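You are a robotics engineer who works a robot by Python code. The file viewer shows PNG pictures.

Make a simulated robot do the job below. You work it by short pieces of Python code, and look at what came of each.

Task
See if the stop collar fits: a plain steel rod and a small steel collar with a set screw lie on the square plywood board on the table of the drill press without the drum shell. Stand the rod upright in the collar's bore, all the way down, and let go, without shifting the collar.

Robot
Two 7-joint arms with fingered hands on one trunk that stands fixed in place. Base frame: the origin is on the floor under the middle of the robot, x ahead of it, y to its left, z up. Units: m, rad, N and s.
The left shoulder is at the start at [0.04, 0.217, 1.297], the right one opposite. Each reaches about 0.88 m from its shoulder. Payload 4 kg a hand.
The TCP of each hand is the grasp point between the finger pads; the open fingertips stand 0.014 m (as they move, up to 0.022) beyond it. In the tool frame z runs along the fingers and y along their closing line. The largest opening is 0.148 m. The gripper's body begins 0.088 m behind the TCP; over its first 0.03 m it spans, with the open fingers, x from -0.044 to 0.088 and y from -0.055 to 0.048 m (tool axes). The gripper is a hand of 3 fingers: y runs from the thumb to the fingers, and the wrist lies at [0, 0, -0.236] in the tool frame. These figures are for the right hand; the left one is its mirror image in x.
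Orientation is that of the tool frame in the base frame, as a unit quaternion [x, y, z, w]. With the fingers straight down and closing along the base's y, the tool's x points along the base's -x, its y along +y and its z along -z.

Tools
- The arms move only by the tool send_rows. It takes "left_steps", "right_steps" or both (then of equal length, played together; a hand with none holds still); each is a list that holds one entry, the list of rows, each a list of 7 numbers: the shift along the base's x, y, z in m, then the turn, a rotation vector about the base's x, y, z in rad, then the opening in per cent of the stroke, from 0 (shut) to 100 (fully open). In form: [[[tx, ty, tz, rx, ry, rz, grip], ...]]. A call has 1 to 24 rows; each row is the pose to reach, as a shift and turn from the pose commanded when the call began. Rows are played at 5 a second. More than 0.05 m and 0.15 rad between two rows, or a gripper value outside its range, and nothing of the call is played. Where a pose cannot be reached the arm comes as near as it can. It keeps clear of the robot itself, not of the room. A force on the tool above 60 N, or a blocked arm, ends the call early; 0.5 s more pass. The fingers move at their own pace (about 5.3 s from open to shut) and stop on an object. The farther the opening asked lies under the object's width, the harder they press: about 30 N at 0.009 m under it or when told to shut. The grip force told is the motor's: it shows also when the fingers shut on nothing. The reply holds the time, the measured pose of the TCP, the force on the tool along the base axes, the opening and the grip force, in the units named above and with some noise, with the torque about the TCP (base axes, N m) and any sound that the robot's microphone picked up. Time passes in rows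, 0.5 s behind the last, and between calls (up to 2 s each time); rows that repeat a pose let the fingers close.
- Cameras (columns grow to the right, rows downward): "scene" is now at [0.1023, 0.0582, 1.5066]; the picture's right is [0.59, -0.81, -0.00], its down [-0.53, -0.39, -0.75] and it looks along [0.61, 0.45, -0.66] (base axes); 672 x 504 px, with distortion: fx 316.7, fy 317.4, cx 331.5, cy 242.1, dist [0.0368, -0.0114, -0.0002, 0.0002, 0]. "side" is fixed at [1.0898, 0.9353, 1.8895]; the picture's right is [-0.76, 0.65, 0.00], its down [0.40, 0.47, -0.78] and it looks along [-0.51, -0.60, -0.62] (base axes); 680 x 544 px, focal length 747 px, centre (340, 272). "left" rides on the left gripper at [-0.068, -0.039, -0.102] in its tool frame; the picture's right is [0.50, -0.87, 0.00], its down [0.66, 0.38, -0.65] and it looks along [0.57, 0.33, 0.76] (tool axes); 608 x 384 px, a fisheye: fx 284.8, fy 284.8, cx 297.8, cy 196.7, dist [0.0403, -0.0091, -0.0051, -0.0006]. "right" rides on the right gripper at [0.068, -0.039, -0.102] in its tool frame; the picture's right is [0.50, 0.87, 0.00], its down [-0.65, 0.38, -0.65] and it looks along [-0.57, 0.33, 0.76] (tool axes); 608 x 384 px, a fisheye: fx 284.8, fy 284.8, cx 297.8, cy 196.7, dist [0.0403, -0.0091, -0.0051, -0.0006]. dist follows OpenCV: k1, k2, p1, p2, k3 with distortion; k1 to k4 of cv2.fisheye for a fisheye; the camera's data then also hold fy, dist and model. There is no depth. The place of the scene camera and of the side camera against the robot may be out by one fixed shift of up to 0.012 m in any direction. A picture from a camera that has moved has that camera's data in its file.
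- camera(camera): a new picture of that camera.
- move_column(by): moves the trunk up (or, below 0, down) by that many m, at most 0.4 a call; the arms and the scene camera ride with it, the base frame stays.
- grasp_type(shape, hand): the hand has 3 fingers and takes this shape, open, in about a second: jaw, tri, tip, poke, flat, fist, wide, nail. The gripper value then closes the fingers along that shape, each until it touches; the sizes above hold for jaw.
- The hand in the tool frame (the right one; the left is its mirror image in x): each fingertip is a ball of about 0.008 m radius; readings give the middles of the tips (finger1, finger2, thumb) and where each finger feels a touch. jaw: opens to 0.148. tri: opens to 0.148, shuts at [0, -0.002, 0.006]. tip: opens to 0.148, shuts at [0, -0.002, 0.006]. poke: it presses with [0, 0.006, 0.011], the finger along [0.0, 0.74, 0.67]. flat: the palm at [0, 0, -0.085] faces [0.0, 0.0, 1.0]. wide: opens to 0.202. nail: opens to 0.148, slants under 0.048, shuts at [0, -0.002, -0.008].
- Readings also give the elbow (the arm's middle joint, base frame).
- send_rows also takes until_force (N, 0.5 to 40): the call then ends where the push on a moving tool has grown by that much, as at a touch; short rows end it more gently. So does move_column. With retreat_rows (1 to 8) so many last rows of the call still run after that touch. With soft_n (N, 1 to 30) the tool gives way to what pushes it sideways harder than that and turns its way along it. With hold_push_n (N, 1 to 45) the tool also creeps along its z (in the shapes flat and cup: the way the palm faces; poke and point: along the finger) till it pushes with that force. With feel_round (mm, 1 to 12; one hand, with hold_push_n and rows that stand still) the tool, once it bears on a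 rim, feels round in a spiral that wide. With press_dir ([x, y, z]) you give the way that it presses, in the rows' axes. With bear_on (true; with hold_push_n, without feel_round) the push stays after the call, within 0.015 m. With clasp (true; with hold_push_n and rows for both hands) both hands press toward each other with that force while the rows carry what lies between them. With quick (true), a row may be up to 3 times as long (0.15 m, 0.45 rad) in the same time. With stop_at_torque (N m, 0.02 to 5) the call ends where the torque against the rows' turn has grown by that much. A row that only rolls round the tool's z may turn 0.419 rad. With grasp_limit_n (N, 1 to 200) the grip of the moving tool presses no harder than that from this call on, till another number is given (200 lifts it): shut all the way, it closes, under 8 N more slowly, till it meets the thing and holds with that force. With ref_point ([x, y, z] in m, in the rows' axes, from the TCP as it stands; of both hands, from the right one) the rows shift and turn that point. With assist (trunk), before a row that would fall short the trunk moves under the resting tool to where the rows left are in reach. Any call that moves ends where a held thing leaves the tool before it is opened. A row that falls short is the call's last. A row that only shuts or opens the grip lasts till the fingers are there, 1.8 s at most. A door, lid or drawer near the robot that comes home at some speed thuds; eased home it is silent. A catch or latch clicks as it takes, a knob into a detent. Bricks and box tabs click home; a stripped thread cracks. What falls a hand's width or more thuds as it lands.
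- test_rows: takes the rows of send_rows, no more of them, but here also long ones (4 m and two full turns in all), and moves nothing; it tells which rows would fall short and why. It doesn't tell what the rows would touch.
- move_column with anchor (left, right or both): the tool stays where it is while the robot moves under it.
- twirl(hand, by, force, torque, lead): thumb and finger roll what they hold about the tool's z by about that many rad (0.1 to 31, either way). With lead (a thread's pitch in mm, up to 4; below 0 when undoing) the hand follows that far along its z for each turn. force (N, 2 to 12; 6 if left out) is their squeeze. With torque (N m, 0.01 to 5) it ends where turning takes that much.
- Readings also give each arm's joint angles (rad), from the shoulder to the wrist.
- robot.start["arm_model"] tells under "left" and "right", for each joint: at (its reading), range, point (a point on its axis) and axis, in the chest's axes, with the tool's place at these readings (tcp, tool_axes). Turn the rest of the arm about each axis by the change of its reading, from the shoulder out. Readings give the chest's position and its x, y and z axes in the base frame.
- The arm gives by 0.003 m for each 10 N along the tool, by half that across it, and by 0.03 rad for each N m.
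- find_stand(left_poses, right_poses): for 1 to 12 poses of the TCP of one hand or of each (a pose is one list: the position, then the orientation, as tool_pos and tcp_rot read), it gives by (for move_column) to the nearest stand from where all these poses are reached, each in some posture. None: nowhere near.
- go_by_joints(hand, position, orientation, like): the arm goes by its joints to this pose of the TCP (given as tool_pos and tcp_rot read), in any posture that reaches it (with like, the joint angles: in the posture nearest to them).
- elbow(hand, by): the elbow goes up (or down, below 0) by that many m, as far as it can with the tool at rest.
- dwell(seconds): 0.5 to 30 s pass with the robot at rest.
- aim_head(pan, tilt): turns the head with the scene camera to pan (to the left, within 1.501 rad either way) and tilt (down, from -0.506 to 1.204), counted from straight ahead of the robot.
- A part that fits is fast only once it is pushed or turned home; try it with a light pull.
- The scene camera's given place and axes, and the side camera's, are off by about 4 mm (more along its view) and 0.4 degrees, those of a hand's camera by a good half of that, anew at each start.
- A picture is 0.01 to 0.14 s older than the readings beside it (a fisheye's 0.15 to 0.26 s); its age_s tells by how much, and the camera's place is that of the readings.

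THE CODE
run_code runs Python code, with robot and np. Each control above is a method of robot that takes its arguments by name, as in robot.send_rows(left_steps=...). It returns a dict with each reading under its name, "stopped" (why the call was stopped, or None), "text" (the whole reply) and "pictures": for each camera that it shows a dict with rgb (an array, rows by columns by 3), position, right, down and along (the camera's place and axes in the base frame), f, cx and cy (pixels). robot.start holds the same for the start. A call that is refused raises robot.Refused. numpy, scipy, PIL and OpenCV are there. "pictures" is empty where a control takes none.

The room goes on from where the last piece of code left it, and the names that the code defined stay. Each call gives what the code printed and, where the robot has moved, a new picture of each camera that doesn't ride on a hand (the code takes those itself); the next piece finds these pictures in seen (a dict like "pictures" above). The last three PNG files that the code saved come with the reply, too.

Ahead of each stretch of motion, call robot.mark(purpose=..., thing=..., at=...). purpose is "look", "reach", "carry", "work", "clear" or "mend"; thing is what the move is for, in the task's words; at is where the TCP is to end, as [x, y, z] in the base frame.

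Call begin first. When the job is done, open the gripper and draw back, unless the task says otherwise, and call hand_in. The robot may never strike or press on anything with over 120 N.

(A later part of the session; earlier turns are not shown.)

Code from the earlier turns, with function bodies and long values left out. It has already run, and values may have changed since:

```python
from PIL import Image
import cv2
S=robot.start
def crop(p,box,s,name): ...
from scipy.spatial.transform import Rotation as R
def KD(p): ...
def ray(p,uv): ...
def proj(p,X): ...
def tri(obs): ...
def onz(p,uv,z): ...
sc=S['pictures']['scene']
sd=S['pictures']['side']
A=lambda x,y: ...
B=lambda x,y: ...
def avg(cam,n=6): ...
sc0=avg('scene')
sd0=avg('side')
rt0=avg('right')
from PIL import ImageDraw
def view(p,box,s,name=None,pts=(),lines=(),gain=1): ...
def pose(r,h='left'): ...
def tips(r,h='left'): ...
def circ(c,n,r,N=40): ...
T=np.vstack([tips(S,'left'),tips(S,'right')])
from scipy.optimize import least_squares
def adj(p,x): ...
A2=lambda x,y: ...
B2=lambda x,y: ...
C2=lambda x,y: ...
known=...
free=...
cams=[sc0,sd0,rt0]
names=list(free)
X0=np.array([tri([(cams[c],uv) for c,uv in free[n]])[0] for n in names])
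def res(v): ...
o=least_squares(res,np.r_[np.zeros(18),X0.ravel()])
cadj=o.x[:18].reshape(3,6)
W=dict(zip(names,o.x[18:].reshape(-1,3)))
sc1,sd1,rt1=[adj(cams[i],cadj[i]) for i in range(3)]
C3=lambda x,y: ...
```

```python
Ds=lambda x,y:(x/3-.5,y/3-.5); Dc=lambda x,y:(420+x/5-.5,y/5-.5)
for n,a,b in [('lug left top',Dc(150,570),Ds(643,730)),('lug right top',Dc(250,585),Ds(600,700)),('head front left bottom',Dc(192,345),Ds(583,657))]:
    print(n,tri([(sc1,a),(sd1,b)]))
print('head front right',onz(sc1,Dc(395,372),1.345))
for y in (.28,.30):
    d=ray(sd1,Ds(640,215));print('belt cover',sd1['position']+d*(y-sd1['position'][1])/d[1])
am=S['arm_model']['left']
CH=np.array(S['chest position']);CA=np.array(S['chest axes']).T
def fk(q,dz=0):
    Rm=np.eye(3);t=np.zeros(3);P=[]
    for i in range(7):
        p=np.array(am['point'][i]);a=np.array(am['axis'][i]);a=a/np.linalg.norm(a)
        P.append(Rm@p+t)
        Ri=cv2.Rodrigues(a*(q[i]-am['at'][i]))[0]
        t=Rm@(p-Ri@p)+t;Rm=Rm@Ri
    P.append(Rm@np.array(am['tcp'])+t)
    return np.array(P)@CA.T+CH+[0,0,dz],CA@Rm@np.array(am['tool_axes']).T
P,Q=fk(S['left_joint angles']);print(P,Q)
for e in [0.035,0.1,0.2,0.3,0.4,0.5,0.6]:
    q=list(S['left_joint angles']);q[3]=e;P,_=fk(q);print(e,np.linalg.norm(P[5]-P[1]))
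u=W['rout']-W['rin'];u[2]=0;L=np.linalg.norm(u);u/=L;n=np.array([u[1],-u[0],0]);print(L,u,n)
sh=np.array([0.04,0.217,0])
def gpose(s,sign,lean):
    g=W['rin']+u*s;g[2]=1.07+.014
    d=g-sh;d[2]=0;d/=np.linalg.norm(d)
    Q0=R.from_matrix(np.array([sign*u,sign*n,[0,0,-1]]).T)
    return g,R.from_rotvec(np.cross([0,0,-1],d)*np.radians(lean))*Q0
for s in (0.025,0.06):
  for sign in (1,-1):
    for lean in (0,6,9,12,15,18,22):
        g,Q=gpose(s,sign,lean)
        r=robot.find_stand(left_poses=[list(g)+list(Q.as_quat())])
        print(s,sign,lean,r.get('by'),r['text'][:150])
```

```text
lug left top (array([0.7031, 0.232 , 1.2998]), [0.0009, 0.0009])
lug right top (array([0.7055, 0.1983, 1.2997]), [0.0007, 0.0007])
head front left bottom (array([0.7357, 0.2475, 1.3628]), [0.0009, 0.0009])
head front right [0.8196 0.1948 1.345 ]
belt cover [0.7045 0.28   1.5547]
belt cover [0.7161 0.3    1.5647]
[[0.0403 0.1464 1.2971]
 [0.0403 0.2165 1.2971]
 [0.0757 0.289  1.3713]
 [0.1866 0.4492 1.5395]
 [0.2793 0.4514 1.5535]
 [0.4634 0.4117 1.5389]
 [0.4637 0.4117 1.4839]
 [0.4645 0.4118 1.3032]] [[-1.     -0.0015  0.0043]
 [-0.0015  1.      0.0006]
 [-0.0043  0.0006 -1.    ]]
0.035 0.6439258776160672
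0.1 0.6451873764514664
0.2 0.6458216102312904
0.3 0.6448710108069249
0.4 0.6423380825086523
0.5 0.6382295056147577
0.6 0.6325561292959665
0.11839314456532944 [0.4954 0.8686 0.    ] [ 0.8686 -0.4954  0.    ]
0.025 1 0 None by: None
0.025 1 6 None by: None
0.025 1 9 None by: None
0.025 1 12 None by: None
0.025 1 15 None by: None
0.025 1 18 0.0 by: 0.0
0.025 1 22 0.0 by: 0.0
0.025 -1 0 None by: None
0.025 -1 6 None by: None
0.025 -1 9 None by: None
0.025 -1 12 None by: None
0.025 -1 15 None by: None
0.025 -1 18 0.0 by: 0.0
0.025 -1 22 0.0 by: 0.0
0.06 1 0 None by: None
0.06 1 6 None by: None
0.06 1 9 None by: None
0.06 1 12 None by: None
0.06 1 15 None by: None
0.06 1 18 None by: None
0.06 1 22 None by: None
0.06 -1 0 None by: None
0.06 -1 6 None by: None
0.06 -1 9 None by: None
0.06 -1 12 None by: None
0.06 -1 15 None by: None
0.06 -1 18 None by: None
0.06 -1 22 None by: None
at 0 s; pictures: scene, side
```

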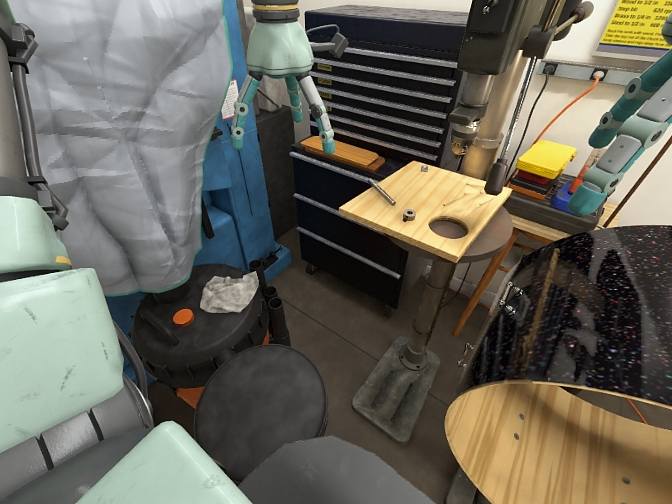

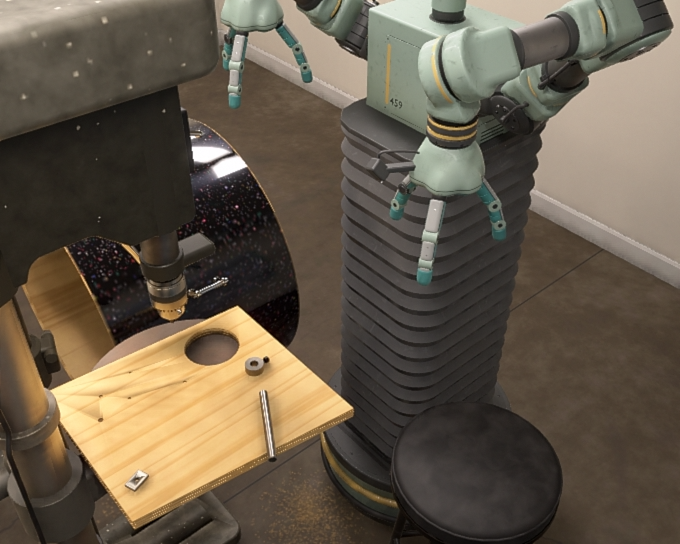

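```python
t0,Q0=pose(S)
def row(t,Q,g,t0,Q0): return list(map(float,np.r_[t-t0,(Q*Q0.inv()).as_rotvec(),g]))
for s in (0.02,0.06):
  for sign in (1,-1):
    for lean in (8,12,15,18,22,26):
        g,Q=gpose(s,sign,lean)
        r=robot.test_rows(left_steps=[[row(g+[-.04,0,.06],Q,40,t0,Q0),row(g,Q,40,t0,Q0)]])
        w=g-.236*Q.apply([0,0,1])
        print(s,sign,lean,round(np.linalg.norm(w-[.0403,.2165,1.2971]),4),r['text'][:420])
print(r.keys())
```

```text
er posture of the arm reaches the last pose; with assist the robot looks for a place from which the rows are in reach)
left fingertips at the last pose, as now bent (base frame): [[0.713, 0.245, 1.074], [0.777, 0.368, 1.108], [0.645, 0.368, 1.055]]
0.02 1 26 0.5746 left hand would fall short: row 1, 2 (row 1: joint 2, 7 at its end (1 is at the shoulder); short by 0.036 m and 0.279 rad; another posture of the arm reaches the last pose; with assist the robot looks for a place from which the rows are in reach)
left fingertips at the last pose, as now bent (base frame): [[0.713, 0.245, 1.074], [0.775, 0.367, 1.113], [0.647, 0.369, 1.051]]
0.02 -1 8 0.6455 left hand would fall short: row 1, 2 (row 1: joint 1, 2 at its end (1 is at the shoulder); short by 0.036 m and 0.14 rad; another posture of the arm reaches the last pose; with assist the robot looks for a place from which the rows are in reach)
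left fingertips at the last pose, as now bent (base frame): [[0.709, 0.409, 1.081], [0.64, 0.286, 1.068], [0.781, 0.286, 1.087]]
0.02 -1 12 0.6292 left hand would fall short: row 1, 2 (row 1: joint 1, 2 at its end (1 is at the shoulder); short by 0.018 m and 0.07 rad; another posture of the arm reaches the last pose; with assist the robot looks for a place from which the rows are in reach)
left fingertips at the last pose, as now bent (base frame): [[0.71, 0.409, 1.082], [0.641, 0.286, 1.063], [0.78, 0.286, 1.092]]
0.02 -1 15 0.6172 left hand would fall short: row 1, 2 (row 1: joint 1, 2 at its end (1 is at the shoulder); short by 0.005 m and 0.017 rad; another posture of the arm reaches the last pose; with assist the robot looks for a place from which the rows are in reach)
left fingertips at the last pose, as now bent (base frame): [[0.71, 0.409, 1.082], [0.642, 0.286, 1.059], [0.78, 0.286, 1.095]]
0.02 -1 18 0.6052 left hand would fall short: row 2 (row 2: joint 1, 2 at its end (1 is at the shoulder); short by 0.062 m and 0.0 rad; another posture of the arm reaches the last pose; with assist the robot looks for a place from which the rows are in reach)
left fingertips at the last pose, as now bent (base frame): [[0.71, 0.409, 1.083], [0.644, 0.286, 1.055], [0.779, 0.286, 1.098]]
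0.02 -1 22 0.5897 left hand would fall short: row 2 (row 2: joint 1, 2 at its end (1 is at the shoulder); short by 0.046 m and 0.0 rad; another posture of the arm reaches the last pose; with assist the robot looks for a place from which the rows are in reach)
left fingertips at the last pose, as now bent (base frame): [[0.71, 0.409, 1.084], [0.646, 0.287, 1.05], [0.778, 0.286, 1.103]]
0.02 -1 26 0.5746 left hand would fall short: row 2 (row 2: joint 1, 2 at its end (1 is at the shoulder); short by 0.03 m and 0.0 rad; another posture of the arm reaches the last pose; with assist the robot looks for a place from which the rows are in reach)
left fingertips at the last pose, as now bent (base frame): [[0.71, 0.409, 1.085], [0.649, 0.287, 1.045], [0.777, 0.286, 1.107]]
0.06 1 8 0.6715 left hand would fall short: row 1, 2 (row 1: joint 7 at its end (1 is at the shoulder); short by 0.119 m and 0.908 rad; no clear posture reaches the last pose from here; it does with the tool turned by [0.14, -0.506, 0.0] rad about the base axes; with assist the robot looks for a place from which the rows are in reach)
left fingertips at the last pose, as now bent (base frame): [[0.73, 0.28, 1.076], [0.8, 0.403, 1.08
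0.06 1 12 0.6552 left hand would fall short: row 1, 2 (row 1: joint 7 at its end (1 is at the shoulder); short by 0.108 m and 0.82 rad; no clear posture reaches the last pose from here; it does with the tool turned by [0.07, -0.244, 0.0] rad about the base axes; with assist the robot looks for a place from which the rows are in reach)
left fingertips at the last pose, as now bent (base frame): [[0.731, 0.28, 1.075], [0.799, 0.403, 1.
0.06 1 15 0.6431 left hand would fall short: row 1, 2 (row 1: joint 7 at its end (1 is at the shoulder); short by 0.098 m and 0.75 rad; another posture of the arm reaches the last pose; with assist the robot looks for a place from which the rows are in reach)
left fingertips at the last pose, as now bent (base frame): [[0.731, 0.28, 1.075], [0.799, 0.403, 1.099], [0.661, 0.403, 1.063]]
0.06 1 18 0.6312 left hand would fall short: row 1, 2 (row 1: joint 7 at its end (1 is at the shoulder); short by 0.089 m and 0.681 rad; another posture of the arm reaches the last pose; with assist the robot looks for a place from which the rows are in reach)
left fingertips at the last pose, as now bent (base frame): [[0.732, 0.28, 1.074], [0.798, 0.402, 1.103], [0.662, 0.403, 1.06]]
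0.06 1 22 0.6156 left hand would fall short: row 1, 2 (row 1: joint 2, 7 at its end (1 is at the shoulder); short by 0.074 m and 0.559 rad; another posture of the arm reaches the last pose; with assist the robot looks for a place from which the rows are in reach)
left fingertips at the last pose, as now bent (base frame): [[0.733, 0.28, 1.073], [0.796, 0.402, 1.108], [0.664, 0.403, 1.056]]
0.06 1 26 0.6006 left hand would fall short: row 1, 2 (row 1: joint 2, 7 at its end (1 is at the shoulder); short by 0.055 m and 0.419 rad; another posture of the arm reaches the last pose; with assist the robot looks for a place from which the rows are in reach)
left fingertips at the last pose, as now bent (base frame): [[0.734, 0.28, 1.072], [0.795, 0.402, 1.113], [0.666, 0.404, 1.052]]
0.06 -1 8 0.6715 left hand would fall short: row 1, 2 (row 1: joint 1, 2 at its end (1 is at the shoulder); short by 0.053 m and 0.209 rad; no clear posture reaches the last pose from here; it does with the tool turned by [-0.262, -0.454, -0.052] rad about the base axes; with assist the robot looks for a place from which the rows are in reach)
left fingertips at the last pose, as now bent (base frame): [[0.729, 0.444, 1.081], [0.66, 
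0.06 -1 12 0.6552 left hand would fall short: row 1, 2 (row 1: joint 1, 2 at its end (1 is at the shoulder); short by 0.036 m and 0.14 rad; no clear posture reaches the last pose from here; it does with the tool turned by [0.07, -0.244, 0.0] rad about the base axes; with assist the robot looks for a place from which the rows are in reach)
left fingertips at the last pose, as now bent (base frame): [[0.729, 0.444, 1.082], [0.661, 0.321
0.06 -1 15 0.6431 left hand would fall short: row 1, 2 (row 1: joint 1, 2 at its end (1 is at the shoulder); short by 0.022 m and 0.07 rad; another posture of the arm reaches the last pose; with assist the robot looks for a place from which the rows are in reach)
left fingertips at the last pose, as now bent (base frame): [[0.729, 0.444, 1.083], [0.662, 0.321, 1.058], [0.8, 0.321, 1.094]]
0.06 -1 18 0.6312 left hand would fall short: row 1, 2 (row 1: joint 1, 2 at its end (1 is at the shoulder); short by 0.008 m and 0.035 rad; another posture of the arm reaches the last pose; with assist the robot looks for a place from which the rows are in reach)
left fingertips at the last pose, as now bent (base frame): [[0.729, 0.444, 1.084], [0.664, 0.321, 1.055], [0.799, 0.321, 1.098]]
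0.06 -1 22 0.6156 left hand would fall short: row 2 (row 2: joint 1, 2 at its end (1 is at the shoulder); short by 0.062 m and 0.0 rad; another posture of the arm reaches the last pose; with assist the robot looks for a place from which the rows are in reach)
left fingertips at the last pose, as now bent (base frame): [[0.729, 0.444, 1.085], [0.666, 0.322, 1.05], [0.798, 0.32, 1.102]]
0.06 -1 26 0.6006 left hand would fall short: row 2 (row 2: joint 1, 2 at its end (1 is at the shoulder); short by 0.046 m and 0.0 rad; another posture of the arm reaches the last pose; with assist the robot looks for a place from which the rows are in reach)
left fingertips at the last pose, as now bent (base frame): [[0.729, 0.444, 1.087], [0.668, 0.322, 1.045], [0.797, 0.32, 1.106]]
dict_keys(['stopped', 'text', 'left hand would fall short', 'left fingertips at the last pose, as now bent (base frame)', 'pictures'])
at 0 s; pictures: scene, side
```

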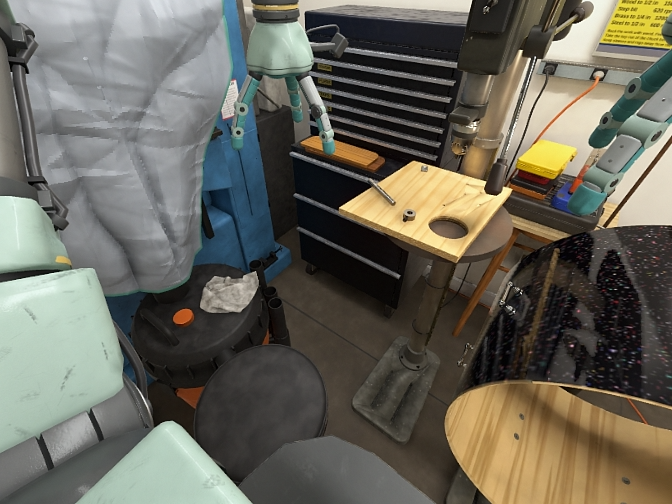

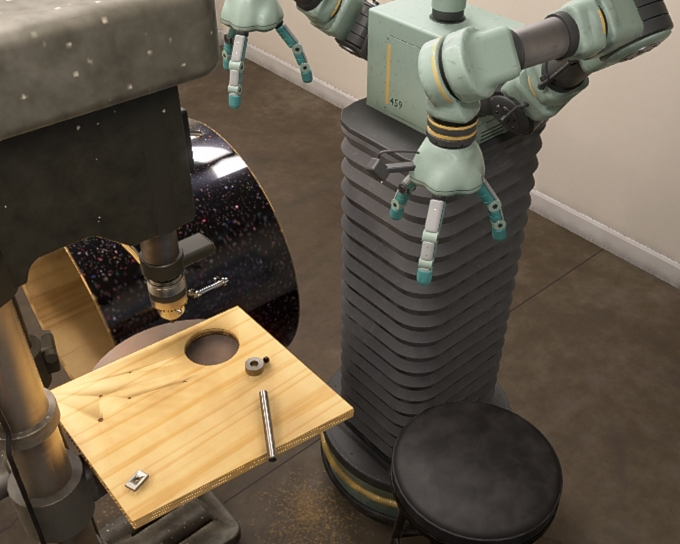

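```python
rng=np.random.default_rng(0)
lo,hi=np.array(am['range']).T
q_start=np.array(S['left_joint angles'])
def ik(t,Q,q0,w=0.003,dz=0,qref=None):
    M=Q.as_matrix(); qref=q0 if qref is None else qref
    def f(q):
        P,Rm=fk(q,dz); return np.r_[P[-1]-t,0.3*cv2.Rodrigues(Rm@M.T)[0].ravel(),w*(q-qref)]
    o=least_squares(f,np.clip(q0,lo+.03,hi-.03),bounds=(lo+.02,hi-.02),max_nfev=60)
    return o.x,np.linalg.norm(o.fun[:6])
def ipose(phi,h=0.11,pitch=7):
    z=np.array([np.cos(np.radians(phi)),np.sin(np.radians(phi)),0]);x=np.array([0,0,-1.]);y=np.cross(z,x)
    return np.r_[W['collar'][:2],1.07+h],R.from_rotvec(y*np.radians(pitch))*R.from_matrix(np.array([x,y,z]).T)
g,Qg=gpose(.026,1,12)
sol=[]
for i in range(50):
    q,e=ik(g,Qg,rng.uniform(lo,hi),w=0.0005)
    if e<.001: sol.append(q)
sol.sort(key=lambda q:(q[5]>0,q[2]))
for q in sol: print(q.round(2),fk(q)[0][3].round(3),np.minimum(q-lo,hi-q).min().round(2))
print()
t,Q=ipose(-40)
sol2=[]
for i in range(40):
    q,e=ik(t,Q,rng.uniform(lo,hi),w=0.0005)
    if e<.001: sol2.append(q)
sol2.sort(key=lambda q:(q[5]>0,q[2]))
for q in sol2: print(q.round(2),fk(q)[0][3].round(3),np.minimum(q-lo,hi-q).min().round(2))
```

```text
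[ 1.67  0.42 -1.83  0.59  2.2  -1.57  0.11] [0.385 0.339 1.322] 0.56
[ 1.6   0.43 -1.58  0.59  2.02 -1.67  0.16] [0.385 0.341 1.308] 0.56
[ 1.44  0.38 -0.93  0.59  1.57 -1.93  0.21] [0.388 0.33  1.271] 0.56
[ 1.44  0.38 -0.91  0.59  1.56 -1.94  0.21] [0.388 0.329 1.27 ] 0.56
[ 1.42  0.36 -0.8   0.59  1.47 -1.98  0.21] [0.389 0.325 1.265] 0.56
[ 1.35  0.24 -0.26  0.59  1.03 -2.12  0.14] [0.394 0.297 1.247] 0.56
[ 1.35  0.11  0.25  0.59  0.52 -2.13 -0.03] [0.4   0.265 1.245] 0.52
[ 1.62 -0.08  1.65  0.59 -1.1  -1.64 -0.54] [0.406 0.216 1.312] 0.32
[ 1.71 -0.06  2.    0.59 -1.5  -1.49 -0.58] [0.405 0.222 1.334] 0.34
[ 1.81  0.03  2.55  0.59 -2.14 -1.31 -0.52] [0.4   0.245 1.36 ] 0.02
[ 1.81  0.32 -2.55  0.59 -1.1   1.33  2.3 ] [0.388 0.316 1.357] 0.02
[ 1.81  0.32 -2.55  0.59 -1.1   1.33  2.3 ] [0.388 0.316 1.357] 0.02
[ 1.55  0.42 -1.37  0.59 -2.36  1.76  2.24] [0.385 0.34  1.295] 0.51
[ 1.44  0.38 -0.91  0.59 -2.84  1.94  2.09] [0.388 0.329 1.27 ] 0.02
[ 1.44  0.38 -0.91  0.59 -2.84  1.94  2.09] [0.388 0.329 1.27 ] 0.02
[ 1.44  0.38 -0.91  0.59 -2.84  1.94  2.09] [0.388 0.329 1.27 ] 0.02
[ 1.35  0.26 -0.32  0.59  2.78  2.11  1.85] [0.393 0.301 1.248] 0.08
[ 1.35  0.24 -0.24  0.59  2.7   2.12  1.82] [0.394 0.297 1.246] 0.16
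[1.38 0.03 0.59 0.59 1.88 2.06 1.58] [0.403 0.245 1.254] 0.43
[ 1.43 -0.02  0.85  0.59  1.67  1.98  1.55] [0.405 0.232 1.265] 0.38
[ 1.54 -0.08  1.32  0.59  1.31  1.78  1.57] [0.407 0.218 1.292] 0.33
[ 1.54 -0.08  1.33  0.59  1.3   1.78  1.57] [0.407 0.218 1.292] 0.32
[ 1.54 -0.08  1.35  0.59  1.29  1.77  1.57] [0.407 0.217 1.293] 0.32
[ 1.61 -0.08  1.62  0.59  1.08  1.65  1.61] [0.407 0.216 1.31 ] 0.32
[ 1.63 -0.08  1.71  0.59  1.01  1.61  1.63] [0.406 0.216 1.316] 0.32
[ 1.71 -0.06  2.    0.59  0.78  1.49  1.7 ] [0.405 0.222 1.334] 0.34
[ 1.71 -0.06  2.02  0.59  0.76  1.49  1.7 ] [0.405 0.222 1.335] 0.34
[1.81 0.03 2.55 0.59 0.27 1.31 1.88] [0.4   0.244 1.36 ] 0.02

[ 1.94  0.87 -2.52  1.54 -1.57 -0.65 -1.02] [0.28  0.485 1.365] 0.04
[ 1.94  0.88 -2.51  1.54 -1.58 -0.64 -1.02] [0.28  0.486 1.364] 0.05
[ 1.66  1.01 -2.01  1.54 -2.12 -0.34 -0.83] [0.257 0.512 1.304] 0.56
[ 1.53  1.04 -1.81  1.54 -2.44 -0.27 -0.61] [0.252 0.516 1.282] 0.42
[ 1.49  1.04 -1.74  1.54 -2.57 -0.25 -0.51] [0.25  0.516 1.275] 0.29
[ 1.41  1.04 -1.62  1.54 -2.84 -0.23 -0.29] [0.247 0.517 1.263] 0.02
[ 1.41  1.04 -1.62  1.54 -2.84 -0.23 -0.29] [0.247 0.517 1.263] 0.02
[ 0.98  0.97 -0.93  1.54  2.16 -0.4   0.86] [0.238 0.505 1.186] 0.7
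[ 0.96  0.96 -0.9   1.54  2.14 -0.42  0.88] [0.238 0.503 1.182] 0.73
[ 0.74  0.79 -0.43  1.54  1.84 -0.75  1.13] [0.241 0.466 1.119] 0.97
[ 0.71  0.73 -0.32  1.54  1.8  -0.85  1.16] [0.244 0.452 1.104] 0.97
[ 0.68  0.64 -0.19  1.54  1.75 -0.98  1.2 ] [0.25  0.43  1.086] 0.97
[ 0.67  0.5   0.01  1.54  1.69 -1.2   1.23] [0.262 0.391 1.064] 0.9
[-1.05  2.54  0.14  1.54 -1.13 -1.09 -0.9 ] [0.318 0.42  1.421] 0.03
[ 0.68  0.39  0.14  1.54  1.65 -1.36  1.25] [0.274 0.36  1.053] 0.79
[-1.07  2.49  0.21  1.54 -1.21 -1.01 -0.93] [0.311 0.434 1.414] 0.08
[-1.08  2.45  0.26  1.54 -1.25 -0.95 -0.95] [0.307 0.443 1.408] 0.08
[ 0.73  0.21  0.38  1.54  1.6  -1.66  1.26] [0.297 0.302 1.05 ] 0.61
[ 0.83  0.02  0.66  1.54  1.53 -1.97  1.26] [0.327 0.242 1.07 ] 0.42
[ 0.87 -0.02  0.72  1.54  1.51 -2.04  1.26] [0.333 0.229 1.077] 0.38
[ 1.15 -0.21  1.21  1.54  1.35 -2.47  1.17] [0.375 0.166 1.157] 0.19
[ 1.89 -0.03  2.41  1.54 -0.06 -2.11 -0.08] [0.395 0.226 1.39 ] 0.16
[ 1.59  1.03 -1.89  1.54  0.7   0.3   2.27] [0.254 0.514 1.291] 0.68
[ 1.52  1.04 -1.78  1.54  0.52  0.26  2.43] [0.251 0.516 1.28 ] 0.57
[ 1.44  1.04 -1.67  1.54  0.29  0.24  2.64] [0.248 0.517 1.268] 0.36
[ 1.41  1.04 -1.62  1.54  0.19  0.23  2.74] [0.247 0.517 1.263] 0.27
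[ 1.34  1.04 -1.51  1.54 -0.09  0.22  2.98] [0.245 0.517 1.251] 0.02
[ 1.24  1.04 -1.35  1.54 -0.47  0.24 -2.98] [0.242 0.516 1.234] 0.02
[ 1.21  1.03 -1.3   1.54 -0.57  0.25 -2.9 ] [0.241 0.515 1.229] 0.1
[ 1.19  1.03 -1.28  1.54 -0.62  0.26 -2.86] [0.241 0.515 1.227] 0.14
[ 0.96  0.96 -0.89  1.54 -1.23  0.42 -2.47] [0.237 0.503 1.181] 0.53
[ 0.76  0.81 -0.47  1.54 -1.65  0.71 -2.4 ] [0.24  0.471 1.125] 0.61
[ 0.67  0.52 -0.02  1.54 -2.09  1.17 -2.56] [0.26  0.396 1.066] 0.45
[-1.1   2.39  0.36  1.54  1.35  0.86  1.71] [0.298 0.457 1.397] 0.05
[-1.13  2.35  0.45  1.54  1.31  0.78  1.73] [0.292 0.468 1.386] 0.02
[ 1.46 -0.25  1.69  1.54  1.99  2.6   1.86] [0.399 0.154 1.252] 0.15
at 0 s; pictures: none, as the robot has not moved
```

```python
def segd(p,a,b):
    s=np.clip((p-a)@(b-a)/((b-a)@(b-a)),0,1);return np.linalg.norm(p-a-s*(b-a))
for pre,lean in [((0.60,0.38,1.21),12),((0.58,0.45,1.22),12),((0.52,0.45,1.25),12)]:
  pre=np.array(pre);_,Qp=gpose(.026,1,lean)
  for seed in ([1.44,0.5,-0.93,1,1.57,-1.93,0.21],[1.7,0.6,-1.7,1,2.1,-1.6,0.15],[2.0,0.6,-2.2,1,2.4,-1.5,0.1],[2.0,0.6,-2.3,1,-1.5,1.5,2.3],[1.7,0.6,-1.7,1,-2.1,1.7,2.3],[2.1,0.5,-2.5,1,-2.4,-1.4,-0.5]):
    q,e=ik(pre,Qp,np.array(seed))
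    PP=np.array([fk(q_start+(q-q_start)*a)[0] for a in np.linspace(0,1,21)])
    print(pre,q.round(2),round(e,4),'dev',round(max(segd(p,t0,pre) for p in PP[:,-1]),3),'tcp max',PP[:,-1].max(0).round(2),'min',PP[:,-1].min(0).round(2))
lf0=S['pictures']['left']
print('tarp low corner',tri([(sc1,(190,280)),(lf0,(168,134))]))
print('vac knob',tri([(sc1,(183,317)),(lf0,(201,133))]))
print('blue foot',onz(sc1,(289,262),0),onz(sc1,(255,290),0),'chest',onz(sc1,(310,275),0))
view(sc0,(0,0,336,400),3,'a.png')
```

```text
[0.6  0.38 1.21] [ 1.67  0.81 -1.25  1.29  2.21 -2.26  0.73] 0.0001 dev 0.378 tcp max [0.63 0.78 1.47] min [0.46 0.38 1.15]
[0.6  0.38 1.21] [ 1.98  0.82 -1.83  1.29  2.29 -1.85  0.51] 0.0 dev 0.341 tcp max [0.66 0.74 1.42] min [0.46 0.38 1.15]
[0.6  0.38 1.21] [ 2.2   0.74 -2.28  1.28  2.42 -1.55  0.32] 0.0 dev 0.3 tcp max [0.68 0.7  1.38] min [0.46 0.38 1.13]
[0.6  0.38 1.21] [ 2.23  0.72 -2.33  1.29 -1.58  1.52  2.55] 0.0 dev 0.273 tcp max [0.6  0.61 1.31] min [0.34 0.37 1.05]
[0.6  0.38 1.21] [ 1.92  0.83 -1.71  1.29 -2.12  1.92  2.45] 0.0 dev 0.274 tcp max [0.6  0.62 1.31] min [0.34 0.38 1.08]
[0.6  0.38 1.21] [ 1.87  0.33 -2.55  0.05 -2.84 -2.32  0.04] 0.0853 dev 0.546 tcp max [0.7  0.94 1.32] min [0.39 0.36 1.08]
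[0.58 0.45 1.22] [ 1.67  0.92 -1.2   1.23  2.23 -2.32  0.6 ] 0.0001 dev 0.4 tcp max [0.6  0.81 1.5 ] min [0.46 0.41 1.17]
[0.58 0.45 1.22] [ 2.    0.93 -1.8   1.23  2.3  -1.92  0.39] 0.0 dev 0.357 tcp max [0.62 0.78 1.45] min [0.46 0.41 1.16]
[0.58 0.45 1.22] [ 2.24  0.85 -2.27  1.23  2.43 -1.63  0.2 ] 0.0 dev 0.306 tcp max [0.65 0.74 1.4 ] min [0.46 0.41 1.13]
[0.58 0.45 1.22] [ 2.28  0.83 -2.38  1.23 -1.6   1.57  2.37] 0.0 dev 0.28 tcp max [0.58 0.62 1.31] min [0.33 0.41 1.06]
[0.58 0.45 1.22] [ 1.97  0.93 -1.75  1.23 -2.12  1.95  2.27] 0.0 dev 0.283 tcp max [0.58 0.63 1.32] min [0.33 0.41 1.09]
[0.58 0.45 1.22] [ 1.9   0.46 -2.55  0.05 -2.84 -2.34 -0.07] 0.0818 dev 0.536 tcp max [0.67 0.95 1.33] min [0.38 0.41 1.11]
[0.52 0.45 1.25] [ 1.83  1.06 -1.35  1.47  2.41 -2.35  0.76] 0.0001 dev 0.368 tcp max [0.56 0.77 1.51] min [0.46 0.41 1.21]
[0.52 0.45 1.25] [ 2.16  1.06 -1.86  1.47  2.39 -2.02  0.55] 0.0001 dev 0.334 tcp max [0.59 0.76 1.47] min [0.46 0.41 1.2 ]
[0.52 0.45 1.25] [ 2.44  0.97 -2.33  1.47  2.44 -1.73  0.35] 0.0001 dev 0.282 tcp max [0.62 0.71 1.42] min [0.46 0.41 1.19]
[0.52 0.45 1.25] [ 2.49  0.94 -2.43  1.47 -1.68  1.66  2.44] 0.0001 dev 0.256 tcp max [0.52 0.61 1.32] min [0.32 0.41 1.1 ]
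[0.52 0.45 1.25] [ 2.09  1.07 -1.76  1.47 -2.17  2.08  2.31] 0.0 dev 0.261 tcp max [0.52 0.61 1.32] min [0.32 0.41 1.14]
[0.52 0.45 1.25] [ 1.98  0.47 -2.55  0.05 -2.84 -2.49  0.01] 0.1006 dev 0.515 tcp max [0.67 0.95 1.34] min [0.39 0.41 1.15]
tarp low corner (array([0.4103, 0.888 , 0.6877]), [0.003, 0.003])
vac knob (array([0.3299, 0.8575, 0.5911]), [0.0017, 0.0017])
blue foot [ 1.1562  1.1789 -0.    ] [0.8523 1.1852 0.    ] chest [1.1471 0.9904 0.    ]
at 0 s; pictures: a.png
```

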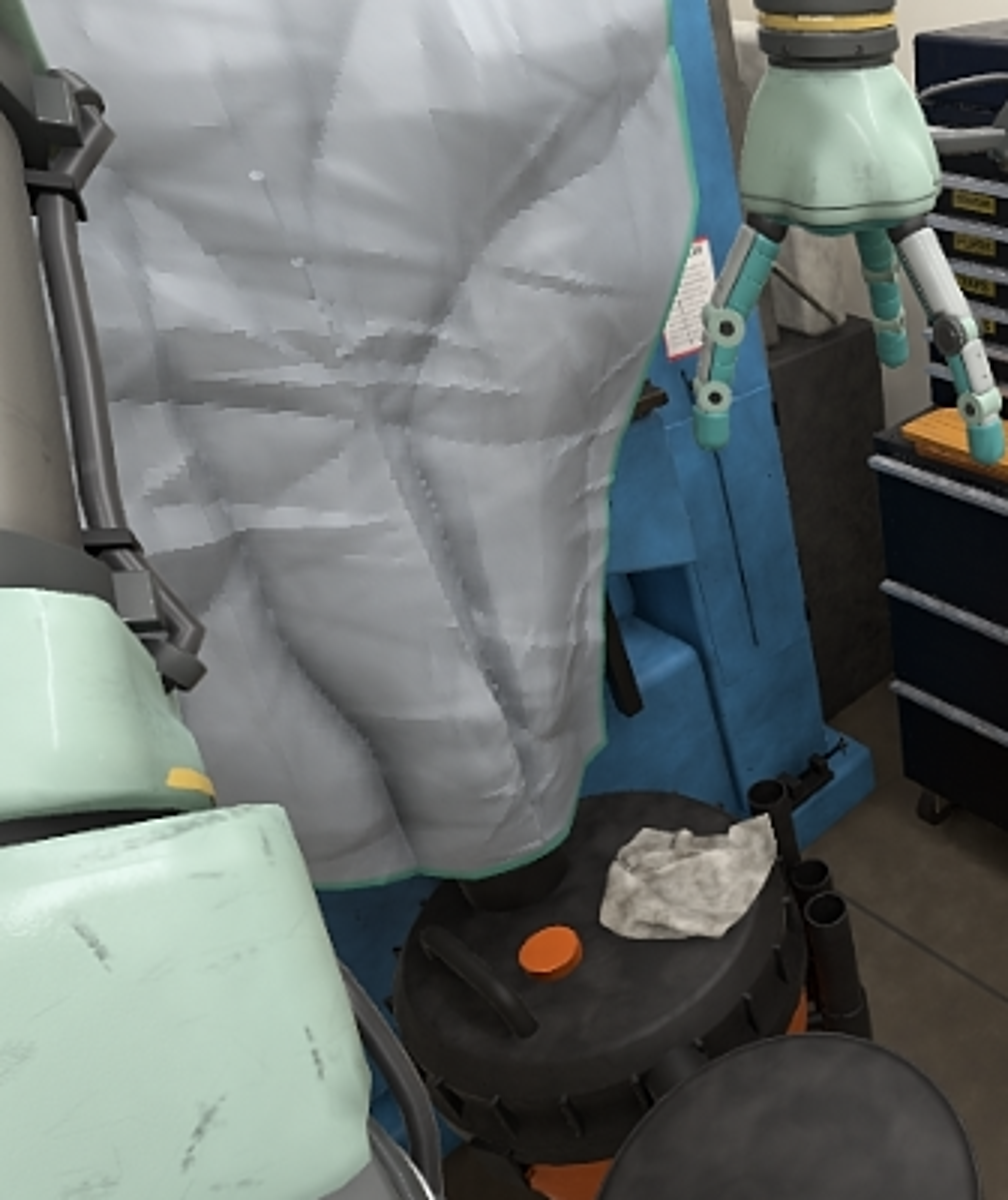

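```python
from scipy.spatial.transform import Slerp
def interp(a,b,N):
    sl=Slerp([0,1],R.concatenate([a[1],b[1]]))
    return [(a[0]+(b[0]-a[0])*s,sl(s)) for s in np.linspace(0,1,N+1)[1:]]
g,Qg=gpose(.024,1,11)
pre=(np.array([0.60,0.39,1.22]),gpose(.024,1,18)[1])
lift=(g+[-.01,0,.04],gpose(.024,1,12)[1])
ins=ipose(-52,0.13)
path=[pre]+interp(pre,(g,Qg),3)+interp((g,Qg),lift,1)+interp(lift,ins,10)
for seed in ([2.23,0.72,-2.33,1.29,-1.58,1.52,2.55],[1.92,0.83,-1.71,1.29,-2.12,1.92,2.45],[1.98,0.82,-1.83,1.29,2.29,-1.85,0.51],[1.67,0.81,-1.25,1.29,2.21,-2.26,0.73]):
    q=np.array(seed);print()
    for t,Q in path:
        q,e=ik(t,Q,q);print(q.round(2),round(e,4),fk(q)[0][3].round(2))
```

```text
[ 2.28  0.79 -2.32  1.4  -1.65  1.43  2.65] 0.0 [0.26 0.46 1.46]
[ 2.11  0.68 -2.29  1.23 -1.6   1.38  2.62] 0.0 [0.31 0.43 1.43]
[ 1.94  0.56 -2.25  0.98 -1.54  1.38  2.53] 0.0 [0.35 0.39 1.4 ]
[ 1.74  0.36 -2.21  0.55 -1.47  1.47  2.3 ] 0.0002 [0.39 0.32 1.34]
[ 1.85  0.42 -2.22  0.71 -1.5   1.47  2.38] 0.0 [0.37 0.34 1.37]
[ 1.84  0.46 -2.15  0.67 -1.41  1.51  2.38] 0.0 [0.37 0.36 1.37]
[ 1.82  0.51 -2.08  0.65 -1.33  1.52  2.41] 0.0 [0.37 0.37 1.36]
[ 1.8   0.56 -2.01  0.67 -1.25  1.51  2.47] 0.0 [0.36 0.39 1.36]
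[ 1.77  0.63 -1.94  0.72 -1.16  1.46  2.55] 0.0 [0.35 0.41 1.35]
[ 1.74  0.7  -1.86  0.79 -1.06  1.39  2.65] 0.0 [0.34 0.43 1.34]
[ 1.69  0.77 -1.79  0.88 -0.95  1.28  2.75] 0.0 [0.32 0.45 1.32]
[ 1.63  0.84 -1.71  0.98 -0.84  1.16  2.85] 0.0 [0.31 0.47 1.31]
[ 1.56  0.9  -1.63  1.09 -0.7   1.01  2.94] 0.0 [0.29 0.48 1.29]
[ 1.48  0.95 -1.57  1.2  -0.53  0.84  2.98] 0.0 [0.28 0.5  1.28]
[ 1.38  0.99 -1.48  1.31 -0.33  0.67  2.98] 0.0 [0.26 0.5  1.26]

[ 1.93  0.9  -1.68  1.4  -2.16  1.85  2.53] 0.0 [0.28 0.48 1.38]
[ 1.81  0.78 -1.67  1.23 -2.14  1.78  2.52] 0.0 [0.31 0.45 1.36]
[ 1.71  0.63 -1.66  0.98 -2.11  1.72  2.45] 0.0 [0.35 0.41 1.34]
[ 1.62  0.41 -1.64  0.55 -2.07  1.67  2.26] 0.0001 [0.39 0.33 1.31]
[ 1.69  0.48 -1.66  0.71 -2.09  1.73  2.33] 0.0 [0.38 0.36 1.34]
[ 1.68  0.5  -1.58  0.67 -2.01  1.74  2.35] 0.0 [0.37 0.37 1.33]
[ 1.66  0.54 -1.5   0.65 -1.93  1.74  2.4 ] 0.0 [0.37 0.38 1.33]
[ 1.62  0.58 -1.41  0.67 -1.85  1.73  2.47] 0.0 [0.36 0.39 1.32]
[ 1.57  0.64 -1.31  0.72 -1.77  1.69  2.58] 0.0 [0.35 0.41 1.31]
[ 1.51  0.69 -1.21  0.79 -1.68  1.62  2.7 ] 0.0 [0.34 0.43 1.29]
[ 1.42  0.74 -1.1   0.88 -1.58  1.53  2.84] 0.0 [0.33 0.44 1.27]
[ 1.35  0.8  -1.06  0.98 -1.42  1.38  2.98] 0.0002 [0.31 0.46 1.25]
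[ 1.5   0.9  -1.51  1.09 -0.82  1.04  2.98] 0.0003 [0.29 0.48 1.28]
[ 1.48  0.95 -1.57  1.2  -0.53  0.84  2.98] 0.0001 [0.28 0.5  1.28]
[ 1.38  0.99 -1.48  1.31 -0.33  0.67  2.98] 0.0 [0.26 0.5  1.26]

[ 2.    0.89 -1.8   1.4   2.17 -1.77  0.52] 0.0 [0.27 0.48 1.4 ]
[ 1.88  0.77 -1.79  1.23  2.14 -1.7   0.44] 0.0 [0.31 0.45 1.38]
[ 1.76  0.63 -1.77  0.98  2.13 -1.65  0.33] 0.0 [0.35 0.41 1.35]
[ 1.64  0.4  -1.73  0.55  2.15 -1.64  0.12] 0.0001 [0.39 0.33 1.32]
[ 1.72  0.47 -1.75  0.71  2.17 -1.69  0.23] 0.0 [0.38 0.36 1.34]
[ 1.71  0.5  -1.69  0.67  2.28 -1.69  0.25] 0.0 [0.37 0.37 1.34]
[ 1.7   0.54 -1.64  0.65  2.38 -1.68  0.29] 0.0 [0.37 0.38 1.34]
[ 1.67  0.59 -1.58  0.67  2.47 -1.66  0.34] 0.0 [0.36 0.39 1.33]
[ 1.65  0.64 -1.54  0.72  2.54 -1.6   0.39] 0.0 [0.35 0.41 1.32]
[ 1.61  0.71 -1.49  0.79  2.61 -1.51  0.44] 0.0 [0.34 0.43 1.31]
[ 1.55  0.77 -1.44  0.88  2.66 -1.39  0.47] 0.0 [0.32 0.45 1.3 ]
[ 1.49  0.84 -1.39  0.98  2.71 -1.25  0.49] 0.0 [0.31 0.47 1.28]
[ 1.42  0.89 -1.34  1.09  2.76 -1.08  0.48] 0.0 [0.29 0.48 1.26]
[ 1.33  0.94 -1.28  1.2   2.81 -0.9   0.46] 0.0 [0.28 0.49 1.25]
[ 1.21  0.96 -1.17  1.31  2.84 -0.73  0.42] 0.0 [0.26 0.5  1.23]

[ 1.65  0.87 -1.2   1.4   2.11 -2.19  0.72] 0.0 [0.29 0.48 1.33]
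[ 1.57  0.75 -1.18  1.23  2.   -2.11  0.61] 0.0 [0.33 0.45 1.31]
[ 1.52  0.61 -1.18  0.98  1.88 -2.01  0.46] 0.0 [0.36 0.4  1.29]
[ 1.51  0.39 -1.2   0.55  1.77 -1.84  0.19] 0.0001 [0.39 0.33 1.29]
[ 1.55  0.46 -1.21  0.71  1.84 -1.95  0.32] 0.0 [0.38 0.35 1.3 ]
[ 1.55  0.48 -1.15  0.67  1.94 -1.94  0.36] 0.0 [0.38 0.36 1.3 ]
[ 1.54  0.51 -1.08  0.65  2.02 -1.93  0.42] 0.0 [0.37 0.37 1.3 ]
[ 1.52  0.55 -1.02  0.67  2.11 -1.9   0.48] 0.0 [0.37 0.39 1.29]
[ 1.47  0.6  -0.97  0.72  2.19 -1.85  0.55] 0.0 [0.36 0.4  1.28]
[ 1.42  0.65 -0.92  0.79  2.26 -1.76  0.62] 0.0 [0.34 0.42 1.27]
[ 1.34  0.7  -0.86  0.88  2.31 -1.65  0.68] 0.0 [0.33 0.44 1.25]
[ 1.25  0.75 -0.8   0.98  2.35 -1.51  0.72] 0.0 [0.31 0.45 1.23]
[ 1.15  0.79 -0.73  1.09  2.37 -1.34  0.76] 0.0 [0.3  0.46 1.21]
[ 1.04  0.81 -0.67  1.2   2.38 -1.16  0.78] 0.0 [0.28 0.47 1.18]
[ 0.94  0.82 -0.61  1.31  2.37 -0.96  0.8 ] 0.0 [0.27 0.47 1.16]
at 0 s; pictures: none, as the robot has not moved
```

```python
pre=(np.array([0.56,0.44,1.23]),gpose(.024,1,18)[1])
q,e=ik(*pre,np.array([1.65,0.87,-1.2,1.4,2.11,-2.19,0.72]));print(q,e)
robot.mark(purpose='reach',thing='plain steel rod',at=[float(v) for v in g])
try:
    r=robot.go_by_joints(hand='left',position=pre[0].tolist(),orientation=pre[1].as_quat().tolist(),like=q.tolist())
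    print(r['text'])
    r=robot.grasp_type(shape='nail',hand='left');print(r['text'])
except robot.Refused as ex: print('refused',ex)
```

```text
[ 1.6659  1.019  -1.1866  1.4766  2.183  -2.2268  0.6813] 7.109994515352763e-06
time_s: 6.9
left_tool_pos: [0.5592, 0.4389, 1.2289]
left_tcp_rot: [0.854, 0.497, 0.146, 0.056]
left_contact_force: [-0.3, -0.2, 0.2]
left_moment: [0.03, 0.01, 0.01]
left_finger_gap: 0.148
left_gripper_force: 0.1
left_shape: jaw
left_fingertips: [[-0.0706, 0.0416, 0.0064], [0.0712, 0.0412, 0.0057], [-0.0005, -0.082, 0.0061]]
left_joint angles: [1.688, 1.033, -1.213, 1.503, 2.196, -2.215, 0.693]
left_elbow: [0.2455, 0.5156, 1.3324]
right_tool_pos: [0.4533, -0.0181, 1.3717]
right_tcp_rot: [0.001, 1.0, 0.0, -0.001]
right_contact_force: [0.3, 0.6, 0.5]
right_moment: [-0.01, -0.01, -0.03]
right_finger_gap: 0.1477
right_gripper_force: 0.1
right_shape: jaw
right_fingertips: [[0.0704, 0.0409, 0.0062], [-0.071, 0.0418, 0.0059], [-0.0006, -0.0814, 0.0058]]
right_joint angles: [2.248, 0.194, -1.611, 1.316, -1.773, 2.285, 1.929]
right_elbow: [0.326, -0.2589, 1.5262]
trunk travel left (down, up): [-0.466, 0.039]
chest position: [0.0052, 0.0018, 1.2967]
chest axes: [[1.0, 0.0, -0.0044], [0.0, 1.0, -0.0017], [0.0044, 0.0017, 1.0]]
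head pan, tilt: [0.635, 0.714]
time_s: 7.8
left_tool_pos: [0.559, 0.439, 1.229]
left_tcp_rot: [0.854, 0.497, 0.146, 0.056]
left_contact_force: [-0.1, -0.1, 0.5]
left_moment: [-0.02, -0.02, 0.0]
left_finger_gap: 0.148
left_gripper_force: 0.1
left_shape: nail
left_fingertips: [[-0.0706, 0.0416, 0.0064], [0.0712, 0.0412, 0.0057], [-0.0005, -0.082, 0.0061]]
left_joint angles: [1.689, 1.033, -1.213, 1.503, 2.197, -2.215, 0.693]
left_elbow: [0.2455, 0.5156, 1.3324]
right_tool_pos: [0.4533, -0.018, 1.3717]
right_tcp_rot: [0.001, 1.0, 0.0, -0.001]
right_contact_force: [-0.1, 0.2, 0.4]
right_moment: [0.02, -0.02, -0.01]
right_finger_gap: 0.1477
right_gripper_force: 0.1
right_shape: jaw
right_fingertips: [[0.0704, 0.0409, 0.0062], [-0.071, 0.0418, 0.0059], [-0.0006, -0.0814, 0.0058]]
right_joint angles: [2.248, 0.194, -1.611, 1.316, -1.773, 2.285, 1.929]
right_elbow: [0.3248, -0.257, 1.5257]
trunk travel left (down, up): [-0.466, 0.039]
chest position: [0.0051, 0.0019, 1.2967]
chest axes: [[1.0, 0.0, -0.0044], [0.0, 1.0, -0.0017], [0.0044, 0.0017, 1.0]]
head pan, tilt: [0.635, 0.714]
at 8 s; pictures: scene, side
```

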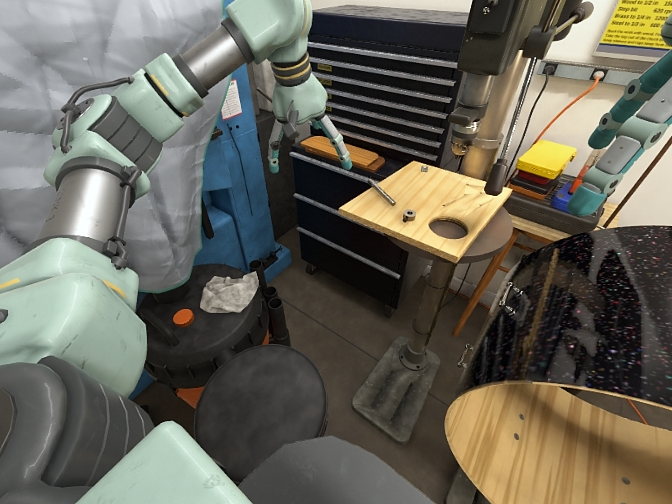

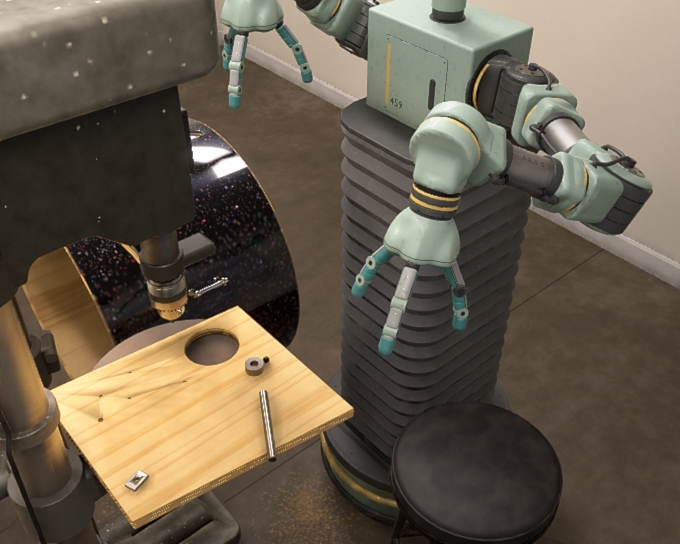

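```python
rA=r; lfA=avg('left',4); sdA=avg('side',4); scA=avg('scene',4)
view(lfA,(0,0,608,384),2,'a.png',pts=list(W.values()))
cmd=pre
def rows_to(wps,grips,c=None):
    c=c or cmd
    return [row(t,Q,gg,*c) for (t,Q),gg in zip(wps,grips)]
for s in (0.024,0.03):
  for lean in (8,9,10,11,12,14):
    g,Qg=gpose(s,1,lean); g=g+n*.004; g[2]=1.072
    wps=interp(pre,(g+[-.015,0,.05],Qg),2)+[(g,Qg)]
    r=robot.test_rows(left_steps=[rows_to(wps,[25]*3)])
    print(s,lean,r['text'].split('\n')[0][:250])
```

```text
0.024 8 left hand would fall short: row 3 (row 3: the arm is stretched; short by 0.007 m and 0.0 rad; no clear posture reaches the last pose from here; it does with the tool turned by [0.07, -0.244, 0.0] rad about the base axes; with assist the robot looks f
0.024 9 every row is in reach
0.024 10 every row is in reach
0.024 11 every row is in reach
0.024 12 every row is in reach
0.024 14 every row is in reach
0.03 8 left hand would fall short: row 3 (row 3: the arm is stretched; short by 0.019 m and 0.0 rad; no clear posture reaches the last pose from here; it does with the tool turned by [0.07, -0.244, 0.0] rad about the base axes; with assist the robot looks f
0.03 9 left hand would fall short: row 3 (row 3: the arm is stretched; short by 0.005 m and 0.0 rad; no clear posture reaches the last pose from here; it does with the tool turned by [0.07, -0.244, 0.0] rad about the base axes; with assist the robot looks f
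0.03 10 every row is in reach
0.03 11 every row is in reach
0.03 12 every row is in reach
0.03 14 every row is in reach
at 8 s; pictures: scene, side, a.png
```

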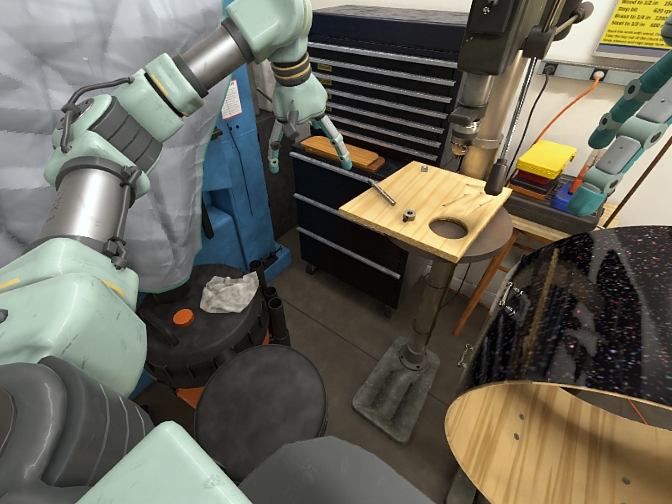

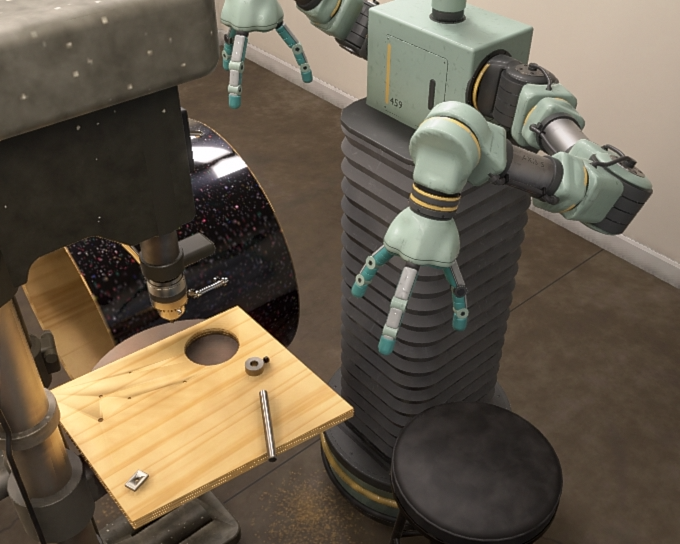

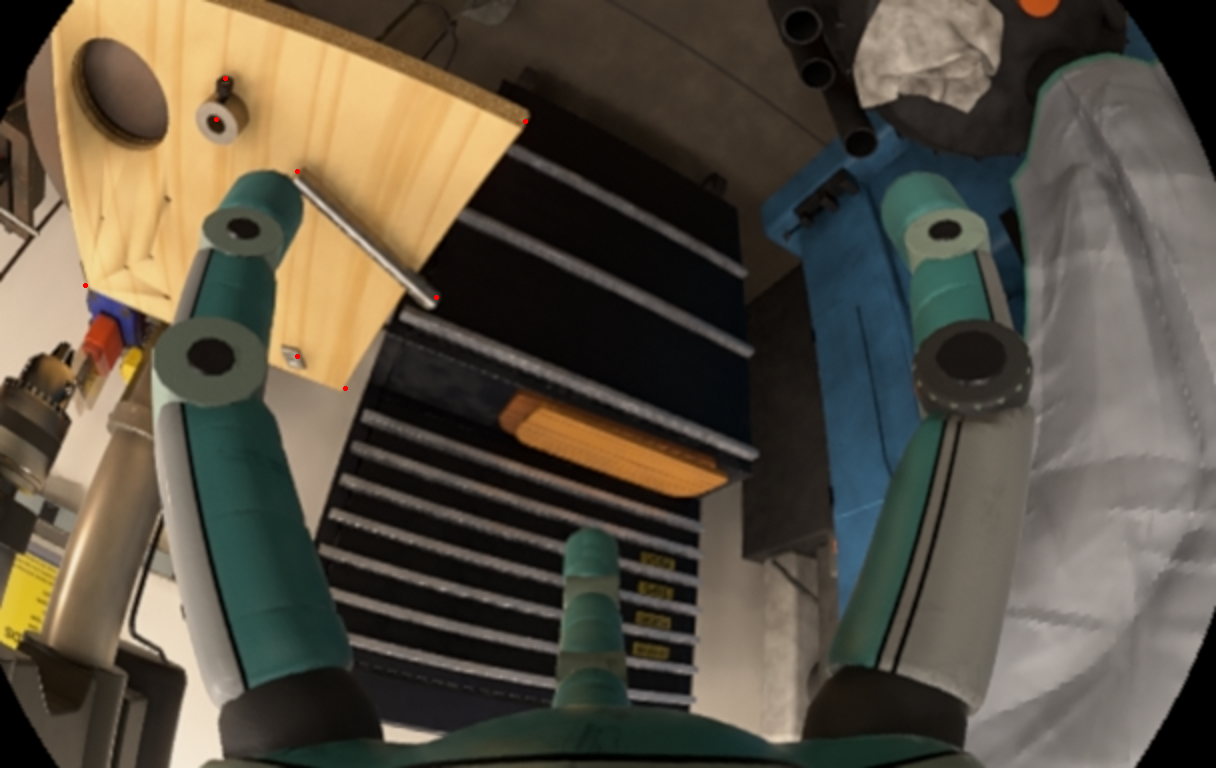

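```python
def ease(N): 
    s=np.linspace(0,1,N+1)[1:];return s*s*(3-2*s)
def bez(P,Qs,N,ss=None):
    from math import comb
    sl=Slerp(np.linspace(0,1,len(Qs)),R.concatenate(Qs));k=len(P)-1
    return [(sum(comb(k,i)*s**i*(1-s)**(k-i)*np.array(P[i]) for i in range(k+1)),sl(min(s,1))) for s in (ease(N) if ss is None else ss)]
def show(r):
    print('\n'.join(l for l in r['text'].split('\n') if not l.startswith(('right','head','trunk','chest axes'))));print('stopped:',r['stopped'])
def go(wps,grips,**kw):
    global cmd
    if np.isscalar(grips): grips=[grips]*len(wps)
    r=robot.send_rows(left_steps=[rows_to(wps,grips)],**kw)
    cmd=wps[-1];show(r);return r
g,Qg=gpose(.024,1,10); g=g+n*.004; g[2]=1.072
hov=g-Qg.apply([0,0,.048])
wps=bez([cmd[0],hov+[-.03,.02,.06],hov],[cmd[1],Qg],21)
print(robot.test_rows(left_steps=[rows_to(wps,[23]*21)])['text'])
rB=go(wps,23)
lfB=avg('left',4); sdB=avg('side',4); scB=avg('scene',4)
view(lfB,(0,0,608,384),2,'a.png',pts=list(W.values()),lines=[circ(t,t-lfB['position'],.008) for t in tips(rB)])
view(sdB,(200,290,360,480),6,'b.png')
```

```text
every row is in reach
left fingertips at the last pose, as now bent (base frame): [[0.708, 0.247, 1.111], [0.777, 0.37, 1.127], [0.637, 0.369, 1.102]]
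time_s: 13.3
left_tool_pos: [0.7066, 0.3288, 1.1185]
left_tcp_rot: [0.862, 0.499, 0.081, 0.028]
left_contact_force: [-0.7, -0.5, -0.1]
left_moment: [-0.01, 0.02, 0.01]
left_finger_gap: 0.0332
left_gripper_force: 0.1
left_shape: nail
left_fingertips: [[-0.0209, 0.0124, -0.0081], [0.0221, 0.0115, -0.0077], [-0.0005, -0.0248, -0.0078]]
left_joint angles: [1.564, 0.417, -1.19, 0.627, 1.843, -1.977, 0.297]
left_elbow: [0.3828, 0.3385, 1.3081]
left joints allow a turn about the tool's z of: [3.316, -2.793]
chest position: [0.0067, 0.0017, 1.297]
stopped: None
at 13 s; pictures: scene, side, a.png, b.png
```

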